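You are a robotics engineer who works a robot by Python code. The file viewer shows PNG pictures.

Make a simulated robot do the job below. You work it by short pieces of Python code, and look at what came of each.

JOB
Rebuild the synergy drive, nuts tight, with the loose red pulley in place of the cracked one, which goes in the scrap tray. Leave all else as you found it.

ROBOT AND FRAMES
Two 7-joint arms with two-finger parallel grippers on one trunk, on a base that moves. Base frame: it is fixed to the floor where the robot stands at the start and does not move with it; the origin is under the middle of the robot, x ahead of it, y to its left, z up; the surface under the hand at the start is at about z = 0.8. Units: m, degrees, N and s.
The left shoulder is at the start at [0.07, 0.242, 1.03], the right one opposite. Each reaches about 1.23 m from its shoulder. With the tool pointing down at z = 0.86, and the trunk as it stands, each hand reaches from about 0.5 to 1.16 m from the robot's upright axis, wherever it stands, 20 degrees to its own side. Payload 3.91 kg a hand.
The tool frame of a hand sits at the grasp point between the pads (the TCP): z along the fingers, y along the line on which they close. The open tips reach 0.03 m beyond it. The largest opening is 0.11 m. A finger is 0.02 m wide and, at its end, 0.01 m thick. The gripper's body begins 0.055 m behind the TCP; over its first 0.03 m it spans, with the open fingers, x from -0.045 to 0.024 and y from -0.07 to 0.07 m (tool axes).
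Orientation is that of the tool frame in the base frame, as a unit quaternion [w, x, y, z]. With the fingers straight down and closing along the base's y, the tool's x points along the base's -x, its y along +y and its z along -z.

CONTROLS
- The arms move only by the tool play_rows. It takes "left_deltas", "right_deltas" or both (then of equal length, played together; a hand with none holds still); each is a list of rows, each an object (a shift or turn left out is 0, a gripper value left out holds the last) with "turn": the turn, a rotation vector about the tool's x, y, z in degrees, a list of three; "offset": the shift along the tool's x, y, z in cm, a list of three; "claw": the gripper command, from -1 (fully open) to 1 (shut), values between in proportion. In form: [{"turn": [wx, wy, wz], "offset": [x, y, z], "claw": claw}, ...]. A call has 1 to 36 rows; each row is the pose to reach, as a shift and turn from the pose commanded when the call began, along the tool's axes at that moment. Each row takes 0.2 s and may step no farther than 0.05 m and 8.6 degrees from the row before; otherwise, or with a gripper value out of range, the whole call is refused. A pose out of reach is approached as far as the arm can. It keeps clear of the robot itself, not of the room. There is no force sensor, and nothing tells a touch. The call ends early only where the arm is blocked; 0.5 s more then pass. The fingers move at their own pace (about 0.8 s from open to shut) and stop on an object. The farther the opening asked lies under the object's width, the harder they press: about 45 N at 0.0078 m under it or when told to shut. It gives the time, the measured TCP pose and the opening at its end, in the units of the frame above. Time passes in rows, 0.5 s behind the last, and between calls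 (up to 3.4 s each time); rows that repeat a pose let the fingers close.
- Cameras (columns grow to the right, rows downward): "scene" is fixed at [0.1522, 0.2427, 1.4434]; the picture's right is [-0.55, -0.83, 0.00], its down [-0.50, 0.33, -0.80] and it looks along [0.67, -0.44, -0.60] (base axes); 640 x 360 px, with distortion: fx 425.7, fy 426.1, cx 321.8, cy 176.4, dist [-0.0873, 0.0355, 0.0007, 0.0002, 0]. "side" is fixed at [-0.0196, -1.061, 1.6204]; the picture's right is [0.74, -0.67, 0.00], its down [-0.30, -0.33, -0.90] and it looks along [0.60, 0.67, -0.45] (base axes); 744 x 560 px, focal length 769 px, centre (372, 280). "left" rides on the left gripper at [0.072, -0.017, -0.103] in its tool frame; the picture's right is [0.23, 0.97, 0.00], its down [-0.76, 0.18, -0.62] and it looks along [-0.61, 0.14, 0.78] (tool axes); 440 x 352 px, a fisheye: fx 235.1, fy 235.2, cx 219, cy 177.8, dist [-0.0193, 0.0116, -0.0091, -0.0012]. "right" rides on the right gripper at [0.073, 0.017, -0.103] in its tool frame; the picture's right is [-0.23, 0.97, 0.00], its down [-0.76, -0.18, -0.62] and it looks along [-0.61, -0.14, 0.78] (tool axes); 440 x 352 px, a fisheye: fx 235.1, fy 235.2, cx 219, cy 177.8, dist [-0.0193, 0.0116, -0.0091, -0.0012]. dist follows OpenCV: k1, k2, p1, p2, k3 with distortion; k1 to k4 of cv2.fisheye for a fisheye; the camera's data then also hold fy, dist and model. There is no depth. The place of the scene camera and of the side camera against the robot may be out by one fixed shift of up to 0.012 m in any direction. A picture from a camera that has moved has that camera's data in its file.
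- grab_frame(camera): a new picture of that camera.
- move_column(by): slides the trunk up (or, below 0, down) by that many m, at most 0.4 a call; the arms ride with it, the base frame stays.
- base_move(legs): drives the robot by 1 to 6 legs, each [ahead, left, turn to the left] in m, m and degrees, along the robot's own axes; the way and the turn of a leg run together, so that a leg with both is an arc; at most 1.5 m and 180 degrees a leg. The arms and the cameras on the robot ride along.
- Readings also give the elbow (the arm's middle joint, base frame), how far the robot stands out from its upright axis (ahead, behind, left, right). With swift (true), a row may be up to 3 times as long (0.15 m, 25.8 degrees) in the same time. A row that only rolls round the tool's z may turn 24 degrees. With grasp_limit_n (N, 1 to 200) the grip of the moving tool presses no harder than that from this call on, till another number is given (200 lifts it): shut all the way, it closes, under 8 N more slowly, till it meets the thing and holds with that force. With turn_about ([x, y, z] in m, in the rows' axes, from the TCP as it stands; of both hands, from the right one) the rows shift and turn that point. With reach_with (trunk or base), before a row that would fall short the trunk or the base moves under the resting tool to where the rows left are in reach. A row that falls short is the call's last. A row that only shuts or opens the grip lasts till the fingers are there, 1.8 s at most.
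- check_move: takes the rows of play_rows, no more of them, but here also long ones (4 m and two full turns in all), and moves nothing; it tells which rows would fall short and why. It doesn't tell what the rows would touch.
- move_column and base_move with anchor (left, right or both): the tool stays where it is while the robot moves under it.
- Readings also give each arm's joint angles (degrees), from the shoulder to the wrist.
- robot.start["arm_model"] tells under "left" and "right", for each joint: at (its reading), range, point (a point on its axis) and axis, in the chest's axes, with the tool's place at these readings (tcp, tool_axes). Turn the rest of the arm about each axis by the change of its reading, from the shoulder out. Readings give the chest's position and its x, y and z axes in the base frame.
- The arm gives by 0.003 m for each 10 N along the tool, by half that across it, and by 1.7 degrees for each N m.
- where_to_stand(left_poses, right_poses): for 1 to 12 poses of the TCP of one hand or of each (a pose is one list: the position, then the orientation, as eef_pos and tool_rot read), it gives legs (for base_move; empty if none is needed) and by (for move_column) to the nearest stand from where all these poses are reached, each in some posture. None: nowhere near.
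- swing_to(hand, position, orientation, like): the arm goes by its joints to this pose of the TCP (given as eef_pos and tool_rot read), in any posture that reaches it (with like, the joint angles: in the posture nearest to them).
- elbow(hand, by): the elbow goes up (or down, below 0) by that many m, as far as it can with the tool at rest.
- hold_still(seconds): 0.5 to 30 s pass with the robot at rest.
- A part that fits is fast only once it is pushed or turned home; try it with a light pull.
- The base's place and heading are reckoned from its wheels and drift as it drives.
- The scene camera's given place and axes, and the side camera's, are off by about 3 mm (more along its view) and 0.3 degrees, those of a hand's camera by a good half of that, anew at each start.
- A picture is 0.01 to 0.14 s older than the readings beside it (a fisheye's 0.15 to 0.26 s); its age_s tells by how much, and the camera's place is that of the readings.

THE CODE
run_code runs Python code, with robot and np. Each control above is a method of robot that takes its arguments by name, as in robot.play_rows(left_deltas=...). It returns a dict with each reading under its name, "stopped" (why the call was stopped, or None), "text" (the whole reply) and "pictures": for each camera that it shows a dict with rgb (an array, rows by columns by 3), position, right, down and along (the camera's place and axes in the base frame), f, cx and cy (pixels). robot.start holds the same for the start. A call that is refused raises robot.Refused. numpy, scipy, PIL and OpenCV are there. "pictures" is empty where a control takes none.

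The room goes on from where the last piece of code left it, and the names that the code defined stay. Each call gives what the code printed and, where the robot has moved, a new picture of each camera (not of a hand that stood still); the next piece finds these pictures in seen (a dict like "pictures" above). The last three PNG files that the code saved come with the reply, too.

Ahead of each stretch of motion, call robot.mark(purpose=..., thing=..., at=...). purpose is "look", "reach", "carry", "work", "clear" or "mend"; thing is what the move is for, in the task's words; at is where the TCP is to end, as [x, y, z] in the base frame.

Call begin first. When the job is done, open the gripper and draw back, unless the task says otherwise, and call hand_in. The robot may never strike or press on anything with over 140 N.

Request:
begin()

```text
The code runs in /workdir/runs/start0.
time: 0.0
left_eef_pos: [0.8819, 0.0348, 1.1274]
left_tool_rot: [0.0, 0.0, 1.0, 0.001]
left_gripper_width: 0.1098
left_joint angles: [101.0, 20.5, -74.1, 73.9, -85.6, 111.4, -124.4]
left_elbow: [0.5759, 0.3991, 1.1393]
right_eef_pos: [0.7275, -0.3531, 1.1291]
right_tool_rot: [-0.001, -0.001, 1.0, 0.0]
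right_gripper_width: 0.1101
right_joint angles: [100.7, 55.4, -71.1, 101.3, -78.1, 115.4, -130.4]
right_elbow: [0.3998, -0.6674, 1.1031]
trunk travel left (down, up): [-0.475, 0.465]
robot x, y, heading: [0.0004, 0.0029, 0.2]
stands out: [0.947, 0.27, 0.491, 0.763]
chest position: [0.0099, -0.0027, 1.0294]
chest axes: [[0.9999, 0.0, -0.0106], [0.0, 1.0, 0.0024], [0.0106, -0.0024, 0.9999]]
at 0 s; pictures: scene, right, left, side
```

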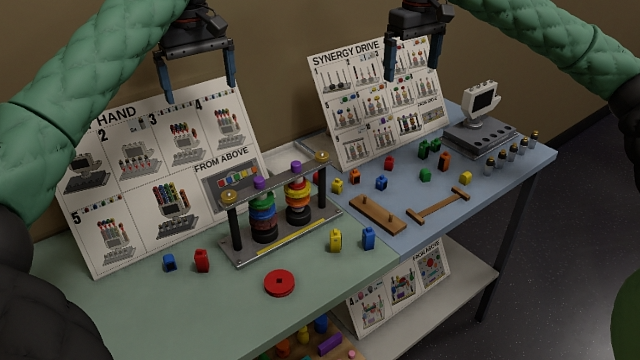

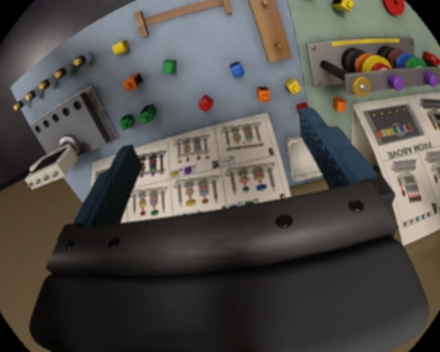

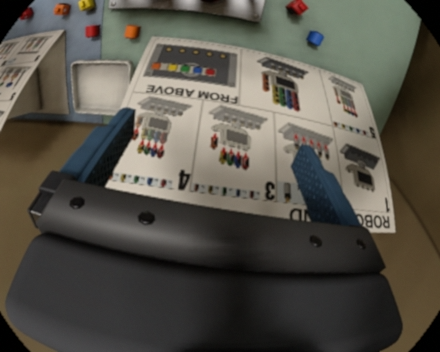

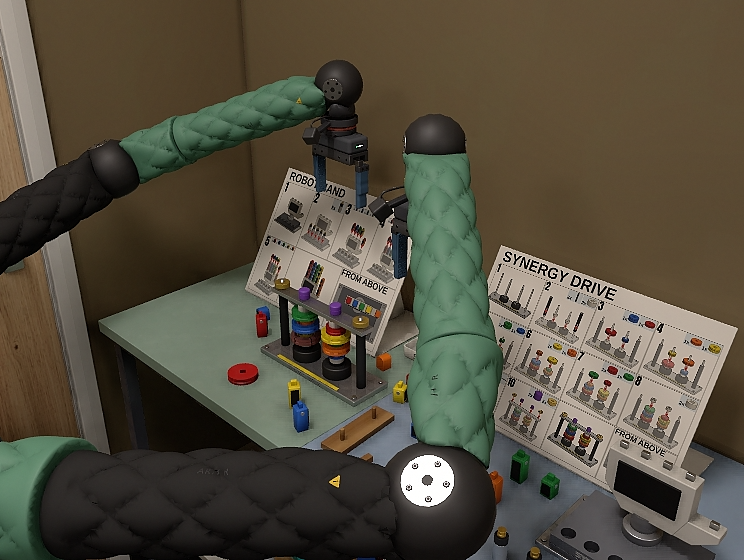

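```python
import cv2, os
from PIL import Image
print(robot.start.keys())
P=robot.start['pictures']
for k,v in P.items():
    print(k,{a:(b if a!='rgb' else b.shape) for a,b in v.items()})
print(robot.start['arm_model'])
def crop(pic,x0,y0,x1,y1,s,name):
    im=pic['rgb'] if isinstance(pic,dict) else pic
    c=im[y0:y1,x0:x1]
    c=cv2.resize(c,None,fx=s,fy=s,interpolation=cv2.INTER_CUBIC)
    Image.fromarray(c).save(name)
crop(P['scene'],200,130,380,310,6,'a.png')
crop(P['side'],220,260,420,440,6,'b.png')
crop(P['side'],470,235,744,505,4,'c.png')
```

```text
dict_keys(['stopped', 'text', 'time', 'left_eef_pos', 'left_tool_rot', 'left_gripper_width', 'left_joint angles', 'left_elbow', 'right_eef_pos', 'right_tool_rot', 'right_gripper_width', 'right_joint angles', 'right_elbow', 'trunk travel left (down, up)', 'robot x, y, heading', 'stands out', 'chest position', 'chest axes', 'pictures', 'arm_model'])
scene {'position': array([0.1522, 0.2427, 1.4434]), 'right': array([-0.5526, -0.8334,  0.    ]), 'down': array([-0.498 ,  0.3302, -0.8018]), 'along': array([ 0.6683, -0.4431, -0.5975]), 'f': 425.7, 'cx': 321.8, 'cy': 176.4, 'fy': 426.1, 'dist': array([-0.0873,  0.0355,  0.0007,  0.0002,  0.    ]), 'model': 'radial', 'age_s': 0.048, 'rgb': (360, 640, 3)}
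right {'position': array([ 0.6568, -0.336 ,  1.2327]), 'right': array([ 0.2272,  0.9739, -0.0012]), 'down': array([ 0.7622, -0.177 ,  0.6227]), 'along': array([ 0.6062, -0.1424, -0.7825]), 'f': 235.1, 'cx': 219.0, 'cy': 177.8, 'fy': 235.2, 'dist': array([-0.0193,  0.0116, -0.0091, -0.0012]), 'model': 'fisheye', 'age_s': 0.2, 'rgb': (352, 440, 3)}
left {'position': array([0.8092, 0.0186, 1.2313]), 'right': array([-2.281e-01,  9.736e-01,  9.000e-04]), 'down': array([0.7626, 0.1781, 0.6219]), 'along': array([ 0.6054,  0.1426, -0.7831]), 'f': 235.1, 'cx': 219.0, 'cy': 177.8, 'fy': 235.2, 'dist': array([-0.0193,  0.0116, -0.0091, -0.0012]), 'model': 'fisheye', 'age_s': 0.206, 'rgb': (352, 440, 3)}
side {'position': array([-0.0196, -1.061 ,  1.6204]), 'right': array([ 0.743 , -0.6692,  0.    ]), 'down': array([-0.2981, -0.331 , -0.8953]), 'along': array([ 0.5992,  0.6653, -0.4454]), 'f': 769.3, 'cx': 372.0, 'cy': 280.0, 'age_s': 0.036, 'rgb': (560, 744, 3)}
{'left': {'at': [101.02, 20.54, -74.07, 73.89, -85.57, 111.37, -124.43], 'range': [[-66.0, 170.0], [-23.0, 147.0], [-147.0, 147.0], [2.0, 144.0], [-164.0, 164.0], [-115.0, 115.0], [-172.0, 172.0]], 'point': [[0.059, 0.1584, 0.001], [0.059, 0.245, 0.0008], [0.2078, 0.302, 0.0313], [0.5653, 0.4016, 0.115], [0.678, 0.3009, 0.1786], [0.8542, 0.0406, 0.3068], [0.8553, 0.0404, 0.2518]], 'axis': [[0.0, -1.0, 0.0024], [-0.2016, 0.0024, 0.9795], [-0.9172, -0.3514, -0.1879], [0.2882, -0.2592, -0.9218], [-0.5189, 0.7668, -0.3778], [0.8246, 0.5655, 0.0151], [-0.0206, 0.0034, 0.9998]], 'slides': [False, False, False, False, False, False, False], 'tcp': [0.8581, 0.04, 0.1169], 'tool_axes': [[-0.9998, -0.0001, -0.0206], [-0.0001, 1.0, -0.0034], [0.0206, -0.0034, -0.9998]]}, 'right': {'at': [100.68, 55.36, -71.07, 101.3, -78.12, 115.41, -130.43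], 'range': [[-66.0, 170.0], [-23.0, 147.0], [-147.0, 147.0], [2.0, 144.0], [-164.0, 164.0], [-115.0, 115.0], [-172.0, 172.0]], 'point': [[0.059, -0.1534, 0.0018], [0.059, -0.24, 0.002], [0.1495, -0.3734, 0.0204], [0.3865, -0.6648, 0.0807], [0.504, -0.5807, 0.1581], [0.6998, -0.3466, 0.3068], [0.7009, -0.3468, 0.2518]], 'axis': [[0.0, -1.0, 0.0024], [0.1958, -0.0024, -0.9806], [0.5574, -0.8225, 0.1133], [-0.4469, -0.1823, 0.8758], [0.5769, 0.6896, 0.4379], [-0.7611, 0.6484, -0.0184], [0.0203, -0.0045, -0.9998]], 'slides': [False, False, False, False, False, False, False], 'tcp': [0.7037, -0.3474, 0.1168], 'tool_axes': [[-0.9998, -0.0001, -0.0203], [0.0, 1.0, -0.0045], [0.0203, -0.0045, -0.9998]]}}
at 0 s; pictures: a.png, b.png, c.png
```

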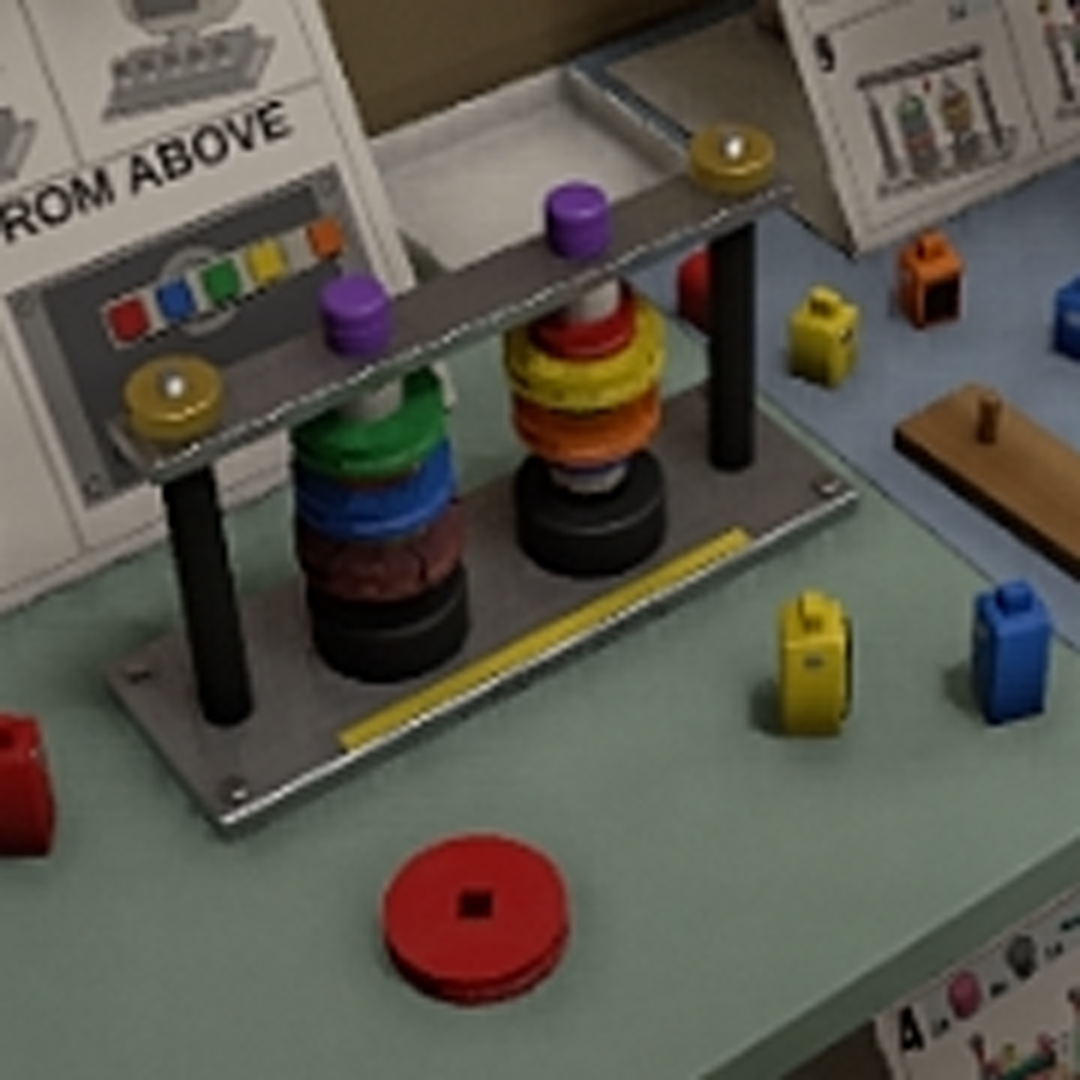

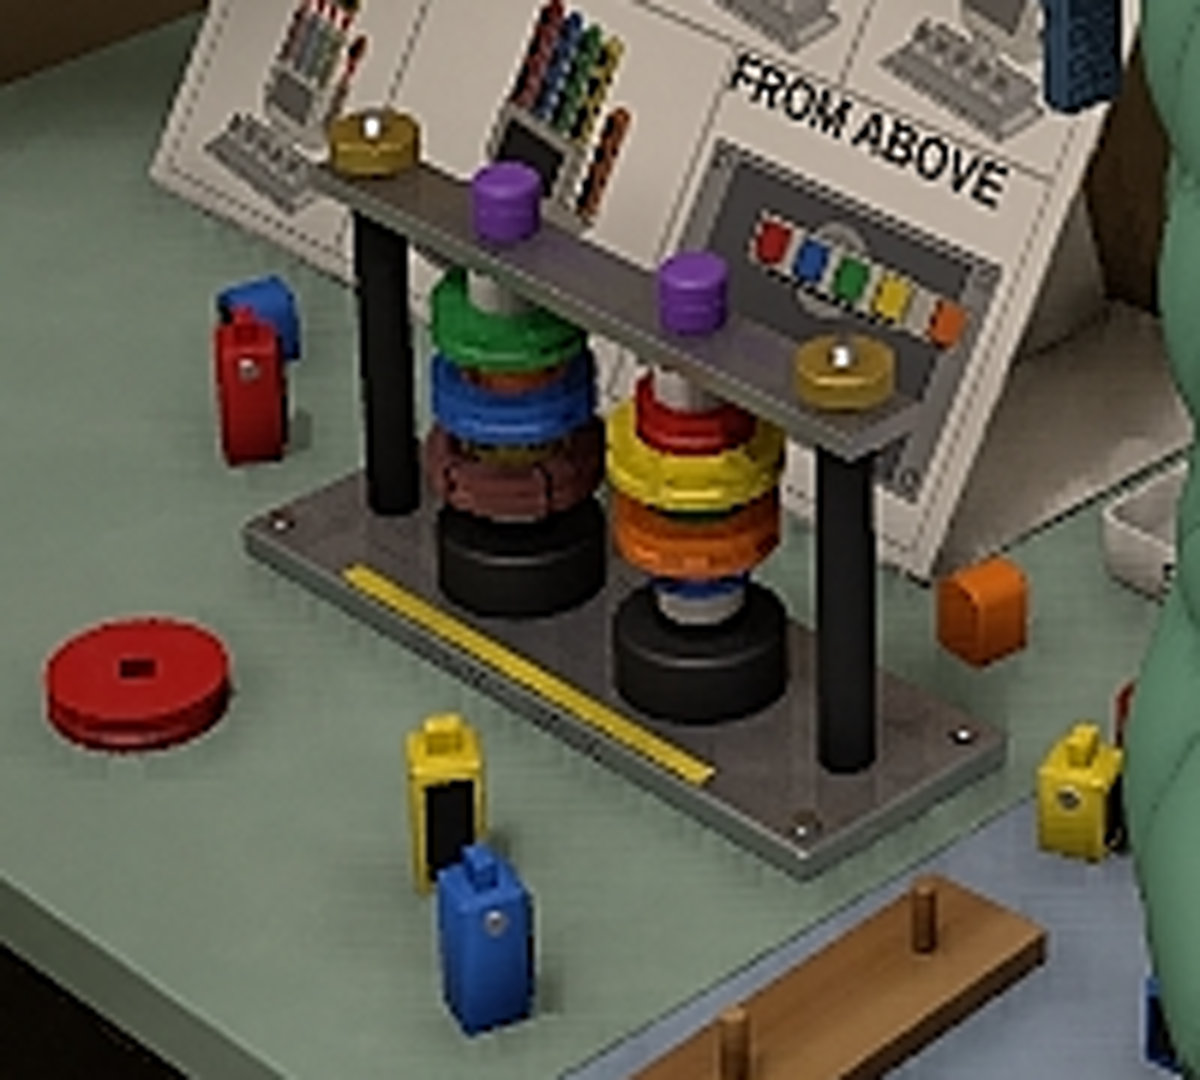

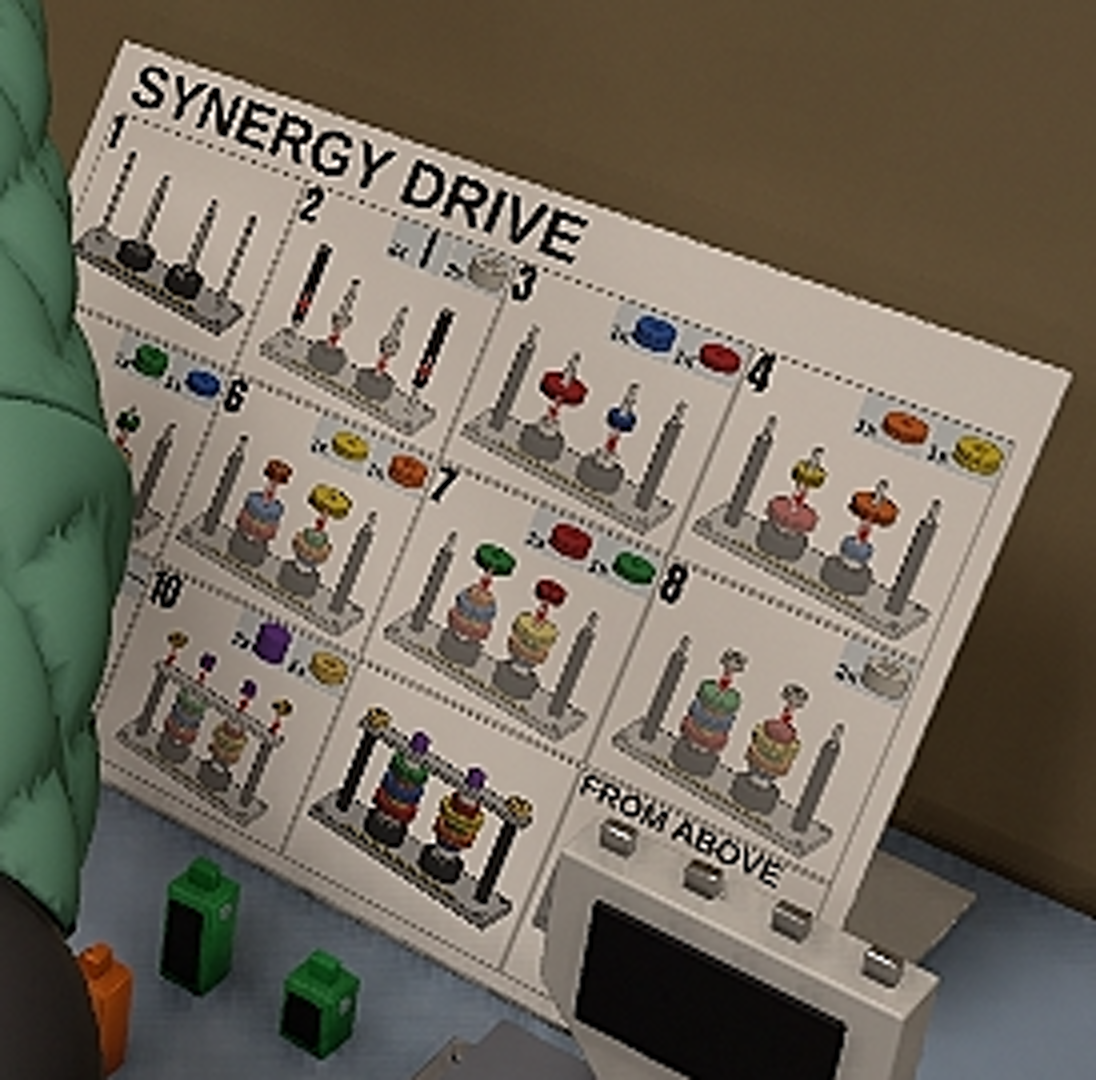

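```python
def grab(cam,n=1):
    ims=[]
    for i in range(n):
        r=robot.grab_frame(camera=cam)
        p=r['pictures'][cam]
        ims.append(p['rgb'].astype(np.float32))
    p=dict(p); p['rgb']=np.clip(np.mean(ims,0)+0.5,0,255).astype(np.uint8); p['rgbf']=np.mean(ims,0)
    return p
import time
t=time.time()
S0=grab('scene',6); D0=grab('side',6); R0=grab('right',6); L0=grab('left',6)
print(time.time()-t)
crop(S0,300,25,470,180,7,'a.png')
crop(R0,240,0,440,200,6,'b.png')
crop(S0,320,120,560,260,5,'c.png')
```

```text
13.689389705657959
at 0 s; pictures: a.png, b.png, c.png
```

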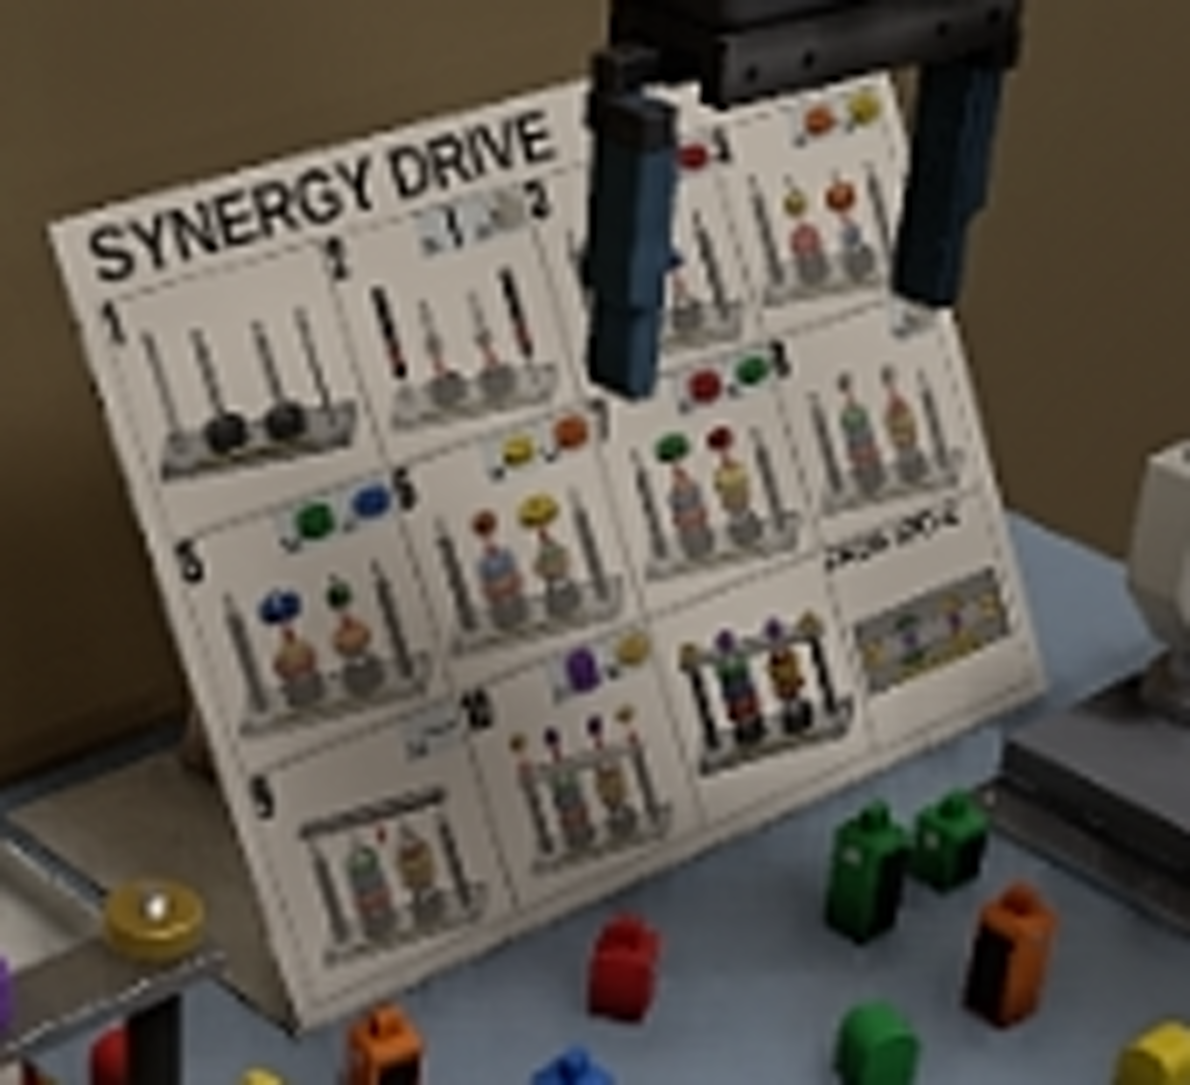

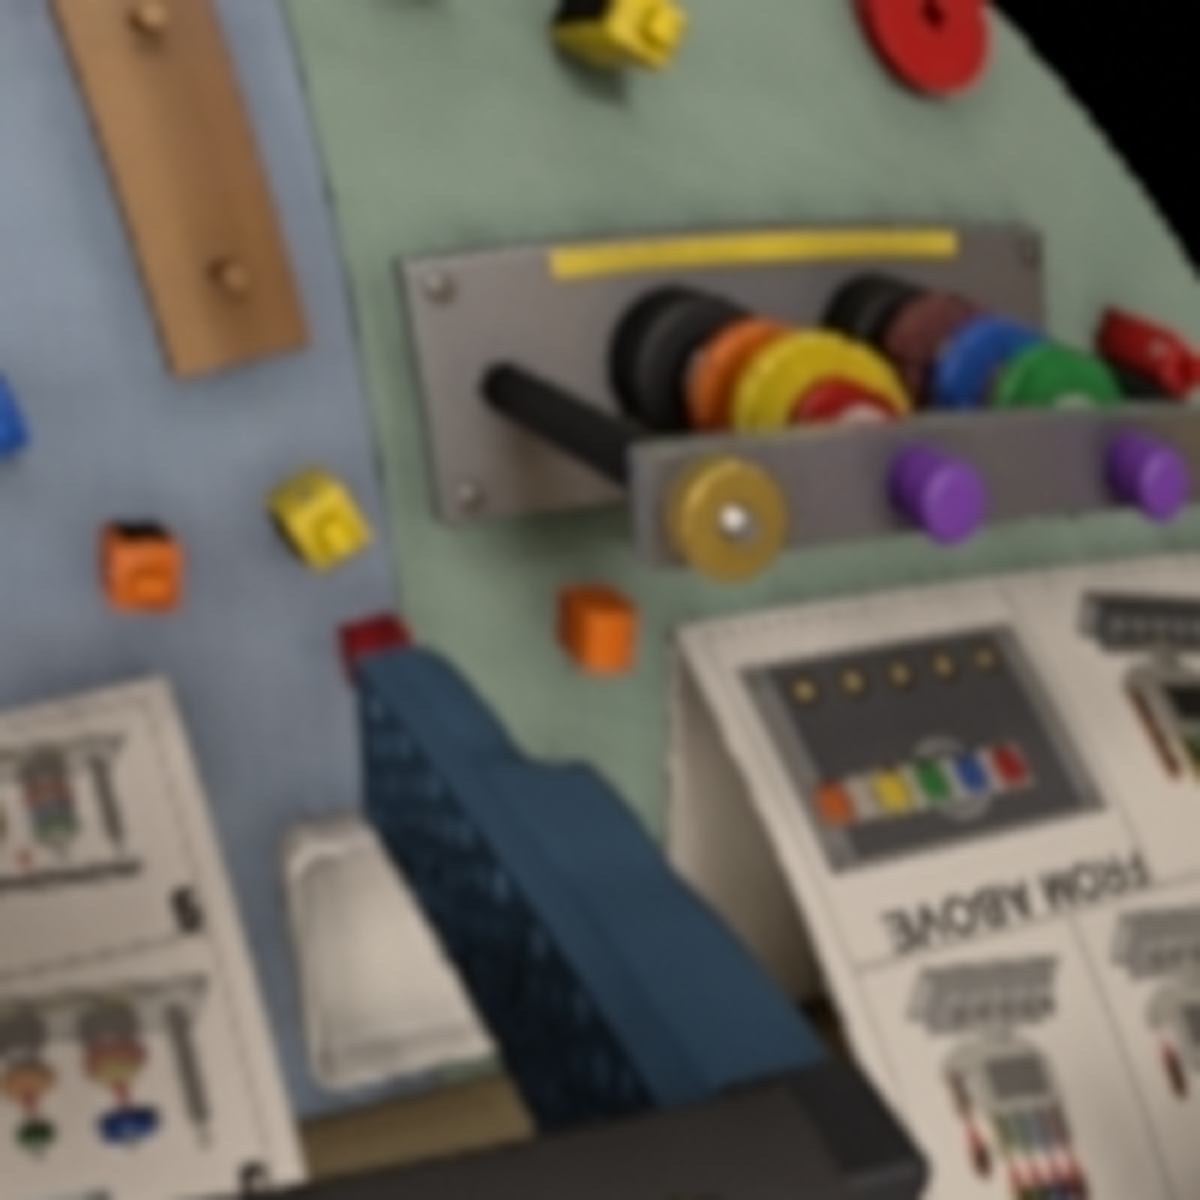

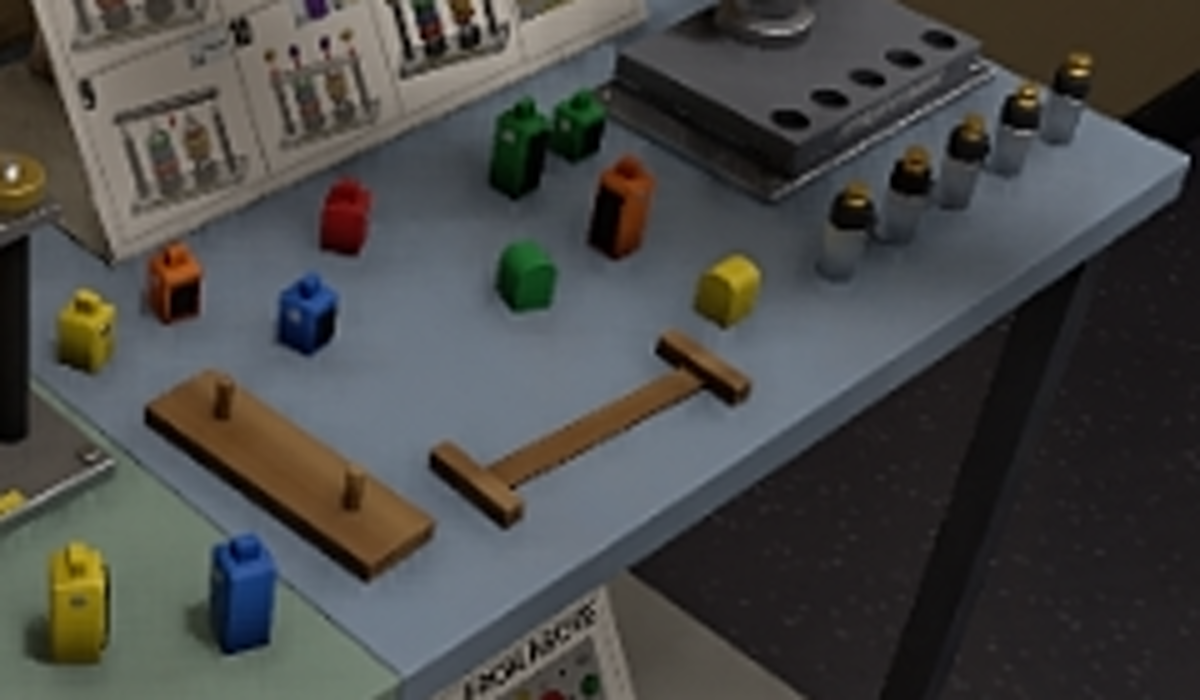

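```python
from scipy.spatial.transform import Rotation as Rot
from scipy.optimize import least_squares
np.set_printoptions(precision=4,suppress=True,linewidth=160)
def camR(p):
    M=np.array([p['right'],p['down'],p['along']],float)
    u,s,vt=np.linalg.svd(M); return u@vt
def proj(p,X):
    X=np.atleast_2d(np.array(X,float))
    c=(X-np.array(p['position']))@camR(p).T
    fx=p['f'];fy=p.get('fy',fx); m=p.get('model')
    if m=='fisheye':
        r=np.hypot(c[:,0],c[:,1]); th=np.arctan2(r,c[:,2]); k=p['dist']
        td=th*(1+k[0]*th**2+k[1]*th**4+k[2]*th**6+k[3]*th**8)
        s=td/np.maximum(r,1e-12); x=c[:,0]*s;y=c[:,1]*s
    else:
        x=c[:,0]/c[:,2];y=c[:,1]/c[:,2]
        if m=='radial':
            k1,k2,p1,p2,k3=p['dist']; r2=x*x+y*y; d=1+k1*r2+k2*r2**2+k3*r2**3
            x,y=x*d+2*p1*x*y+p2*(r2+2*x*x), y*d+p1*(r2+2*y*y)+2*p2*x*y
    return np.stack([fx*x+p['cx'],fy*y+p['cy']],1)
def ray(p,uv):
    uv=np.atleast_2d(np.array(uv,float))
    fx=p['f'];fy=p.get('fy',fx); m=p.get('model')
    x=(uv[:,0]-p['cx'])/fx;y=(uv[:,1]-p['cy'])/fy
    if m=='fisheye':
        td=np.hypot(x,y); th=td.copy();k=p['dist']
        for i in range(20): th=td/(1+k[0]*th**2+k[1]*th**4+k[2]*th**6+k[3]*th**8)
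        s=np.sin(th)/np.maximum(td,1e-12); c=np.stack([x*s,y*s,np.cos(th)],1)
    else:
        if m=='radial':
            k1,k2,p1,p2,k3=p['dist'];x0,y0=x.copy(),y.copy()
            for i in range(20):
                r2=x*x+y*y; d=1+k1*r2+k2*r2**2+k3*r2**3
                x,y=(x0-2*p1*x*y-p2*(r2+2*x*x))/d,(y0-p1*(r2+2*y*y)-2*p2*x*y)/d
        c=np.stack([x,y,np.ones_like(x)],1); c/=np.linalg.norm(c,axis=1,keepdims=True)
    return c@camR(p)
def onz(p,uv,z):
    d=ray(p,uv);o=np.array(p['position']); X=o+d*((z-o[2])/d[:,2:3]); return X[0] if len(X)==1 else X
def tri(obs):
    A=np.zeros((3,3));b=np.zeros(3)
    for p,uv in obs:
        d=ray(p,uv)[0];M=np.eye(3)-np.outer(d,d);A+=M;b+=M@np.array(p['position'])
    X=np.linalg.solve(A,b)
    return X,[np.round(proj(p,X)[0]-uv,1) for p,uv in obs]
def un(x0,y0,s,u,v): return np.array([x0+(u+.5)/s-.5,y0+(v+.5)/s-.5])
sc=lambda u,v:(S0,un(200,130,6,u,v)); sd=lambda u,v:(D0,un(220,260,6,u,v)); rr=lambda u,v:(R0,un(240,0,6,u,v))
F={'postL_top':[sc(174,384),sd(372,125)],
'postR_top':[sc(733,146),sd(841,355),rr(734,518)],
'capL':[sc(354,297),sd(506,180),rr(1161,488)],
'capR':[sc(578,204),sd(692,270),rr(954,508)],
'scrFL':[sc(236,795),sd(279,523),rr(1029,252)],
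'scrFR':[sc(829,488),sd(802,830),rr(438,287)],
'scrBR':[sd(963,735),rr(469,494)],
'newred':[sc(475,904),sd(137,667),rr(934,12)],
'cornerFL':[sc(226,822),sd(245,530)],
'cornerFR':[sc(856,491),sd(804,856),rr(402,262)],
'peg1':[sc(990,400),sd(924,884),rr(232,278)],
}
for k,o in F.items(): print(k,*tri(o))
for k,o in F.items():
    if len(o)==3: print(k,'2cams',*tri(o[:2]))
```

```text
postL_top [0.747  0.0519 0.9544] [array([0.3, 0.8]), array([ 0.4, -0.7])]
postR_top [ 0.762  -0.1623  0.9534] [array([0.3, 0.9]), array([ 0.6, -1.1]), array([-0. , -0.1])]
capL [ 0.754  -0.0121  0.9571] [array([-0.2,  0.6]), array([ 0.9, -1.1]), array([-0.4, -1.1])]
capR [ 0.7592 -0.0972  0.9572] [array([-0.3,  0.4]), array([ 0.7, -1.2]), array([-0.7, -1.3])]
scrFL [0.7125 0.0672 0.8121] [array([-0.4,  0.7]), array([ 1.1, -1.2]), array([-0.6, -1.1])]
scrFR [ 0.7283 -0.1821  0.8114] [array([-0. ,  1.1]), array([ 0.8, -1.7]), array([-0.8, -0.5])]
scrBR [ 0.8002 -0.1739  0.8054] [array([0.2, 0. ]), array([ 0.1, -0.1])]
newred [0.6271 0.0242 0.814 ] [array([0. , 1.2]), array([ 0.9, -1.7]), array([-0.8, -0.6])]
cornerFL [0.7023 0.0736 0.8106] [array([0.6, 1.4]), array([ 0.8, -1.2])]
cornerFR [ 0.7211 -0.1911  0.81  ] [array([0.7, 1.4]), array([ 0.8, -1.6]), array([-0.1,  0.2])]
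peg1 [ 0.717  -0.2491  0.8316] [array([0.5, 0.9]), array([ 0.7, -1.1]), array([0.1, 0.1])]
postR_top 2cams [ 0.7619 -0.1623  0.9534] [array([0.4, 0.9]), array([ 0.5, -1.1])]
capL 2cams [ 0.7525 -0.0124  0.9572] [array([0.3, 0.8]), array([ 0.4, -0.8])]
capR 2cams [ 0.7579 -0.0978  0.957 ] [array([0.3, 0.7]), array([ 0.4, -0.8])]
scrFL 2cams [0.7106 0.0663 0.8125] [array([0.4, 1. ]), array([ 0.6, -0.9])]
scrFR 2cams [ 0.7276 -0.183   0.8114] [array([0.5, 1.2]), array([ 0.9, -1.3])]
newred 2cams [0.6266 0.0233 0.8135] [array([0.6, 1.4]), array([ 0.9, -1.2])]
cornerFR 2cams [ 0.7216 -0.1913  0.8097] [array([0.6, 1.4]), array([ 1. , -1.6])]
peg1 2cams [ 0.7171 -0.249   0.8315] [array([0.4, 0.9]), array([ 0.7, -1.1])]
at 0 s; pictures: none, as the robot has not moved
```

```python
def ortho(p,z,x0,x1,y0,y1,res,grid=0.05):
    xs=np.arange(x1,x0,-res);ys=np.arange(y1,y0,-res)
    XX,YY=np.meshgrid(xs,ys,indexing='ij')
    uv=proj(p,np.stack([XX.ravel(),YY.ravel(),np.full(XX.size,z)],1)).reshape(XX.shape+(2,)).astype(np.float32)
    im=cv2.remap(p['rgb'],uv[...,0],uv[...,1],cv2.INTER_CUBIC)
    if grid:
        for x in np.arange(np.ceil(x0/grid)*grid,x1,grid):
            r=int(round((x1-x)/res)); im[r:r+1,::3]=255; cv2.putText(im,'%.3f'%x if grid<0.01 else '%.2f'%x,(2,r-2),0,0.4,(255,255,0),1)
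        for y in np.arange(np.ceil(y0/grid)*grid,y1,grid):
            c=int(round((y1-y)/res)); im[::3,c:c+1]=255; cv2.putText(im,'%.3f'%y if grid<0.01 else '%.2f'%y,(c+2,12),0,0.4,(255,255,0),1)
    return im
def save(im,n): Image.fromarray(im).save(n)
save(ortho(S0,0.8,0.45,1.1,-0.65,0.5,0.0008),'a.png')
save(ortho(R0,0.8,0.45,1.1,-0.65,0.15,0.0008),'b.png')
crop(D0,270,270,380,395,10,'c.png')
```

```text
at 0 s; pictures: a.png, b.png, c.png
```

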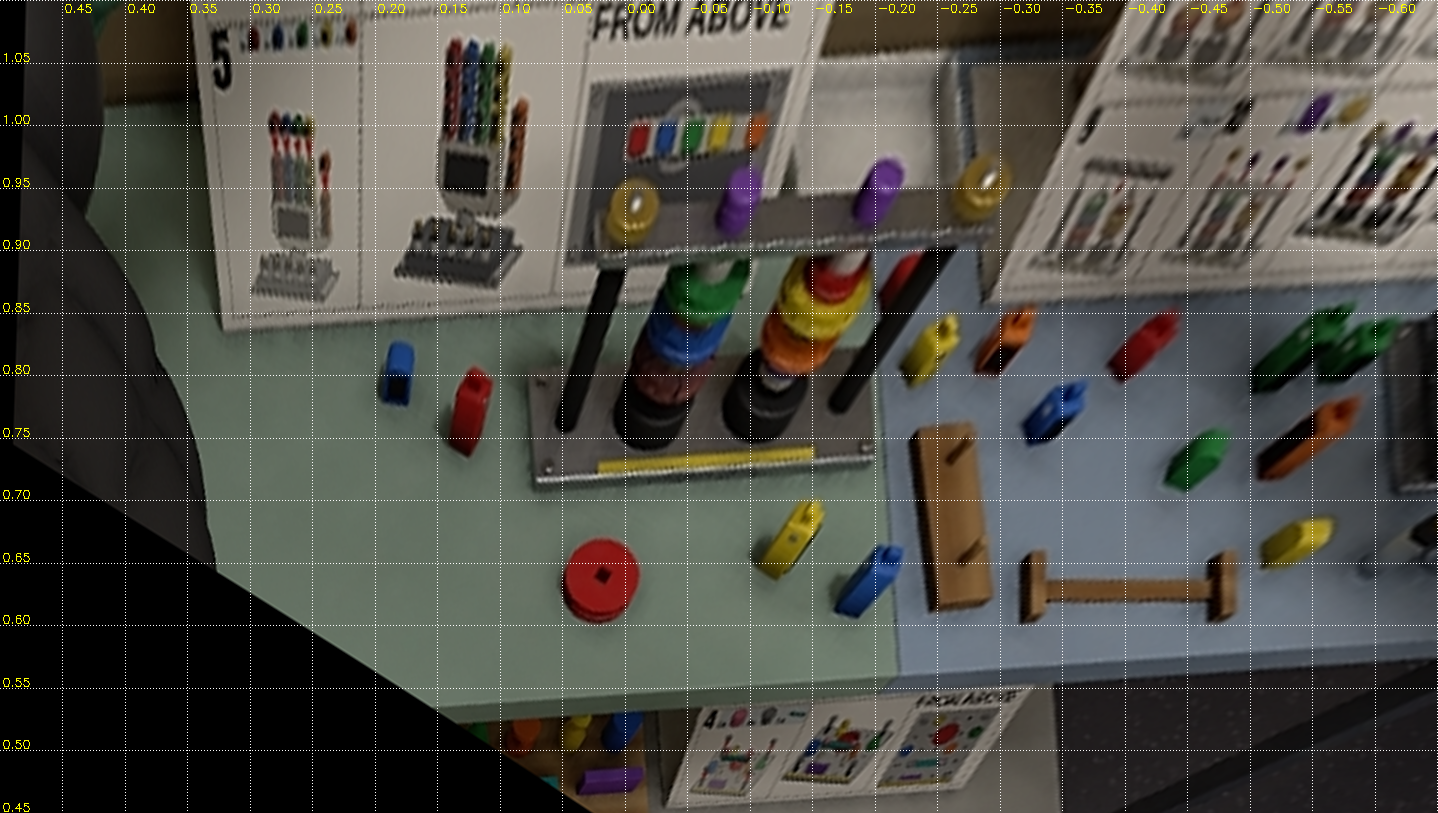

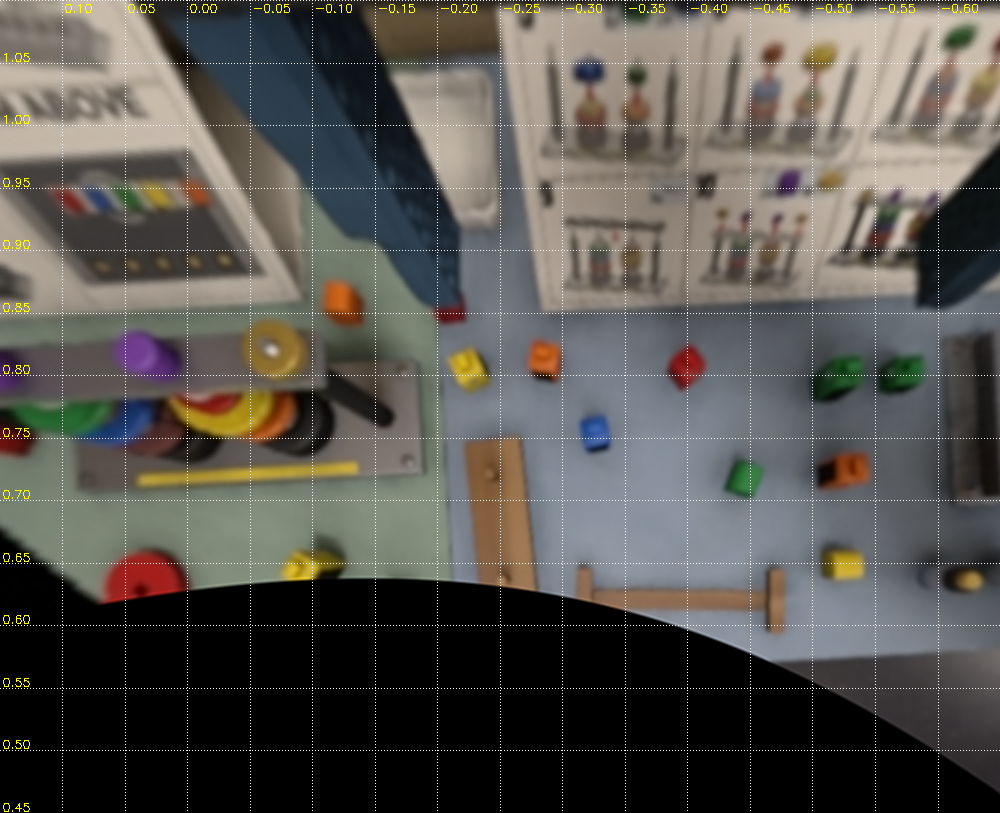

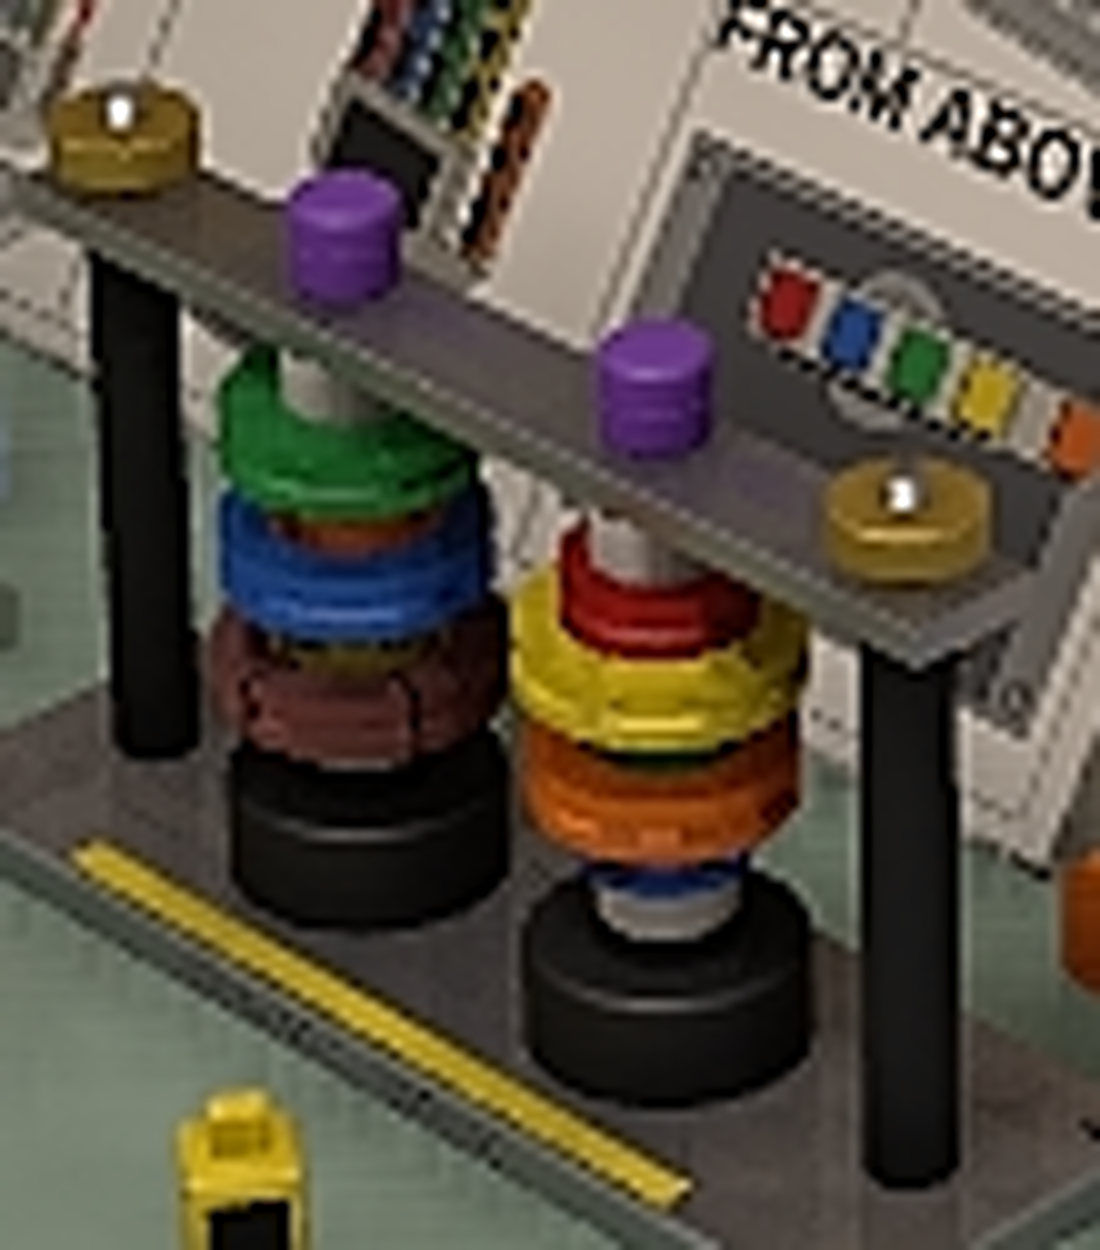

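```python
crop(L0,0,0,220,176,5,'a.png')
def circ(c,r,z=None,n=48):
    a=np.linspace(0,2*np.pi,n+1); c=np.array(c,float)
    zz=c[2] if z is None else z
    return np.stack([c[0]+r*np.cos(a),c[1]+r*np.sin(a),np.full(n+1,zz)],1)
def overlay(p,box,s,lines,name=None,gain=1.0):
    x0,y0,x1,y1=[int(b) for b in box]
    H,W=p['rgb'].shape[:2]; x0=max(x0,0);y0=max(y0,0);x1=min(x1,W);y1=min(y1,H)
    src=p['rgbf'] if 'rgbf' in p else p['rgb'].astype(np.float32)
    im=cv2.resize(src[y0:y1,x0:x1],None,fx=s,fy=s,interpolation=cv2.INTER_CUBIC)
    if gain!=1: im=255*(np.clip(im,0,255)/255)**(1/gain)
    im=np.ascontiguousarray(np.clip(im,0,255).astype(np.uint8))
    for L in lines:
        col=(0,255,255)
        if isinstance(L,tuple): L,col=L
        uv=(proj(p,L)-[x0,y0]+.5)*s-.5
        if len(uv)==1: cv2.drawMarker(im,tuple(int(round(a)) for a in uv[0]),col,cv2.MARKER_CROSS,10,1)
        else: cv2.polylines(im,[np.round(uv*16).astype(np.int32)],False,col,1,cv2.LINE_AA,4)
    if name: save(im,name)
    return im
C=np.array([0.7545,-0.0552]); yaw=np.radians(3.9); U=np.array([-np.sin(yaw),np.cos(yaw)]); V=np.array([np.cos(yaw),np.sin(yaw)])
def dp(u,v,z): return np.r_[C+u*U+v*V,z]
def rect(u,v,z): return np.array([dp(u,v,z),dp(-u,v,z),dp(-u,-v,z),dp(u,-v,z),dp(u,v,z)])
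L=[rect(0.135,0.045,0.81),rect(0.125,0.016,0.938)]
for u in (0.1075,-0.1075): L+= [circ(dp(u,0,0.948),0.016),circ(dp(u,0,0.81),0.009)]
for u in (0.043,-0.043): L+= [circ(dp(u,0,0.957),0.011),circ(dp(u,0,0.83),0.028)]
overlay(S0,(210,140,350,280),8,L,'b.png',1.4)
overlay(D0,(250,270,400,410),8,L,'c.png',1.4)
```

```text
at 0 s; pictures: a.png, b.png, c.png
```

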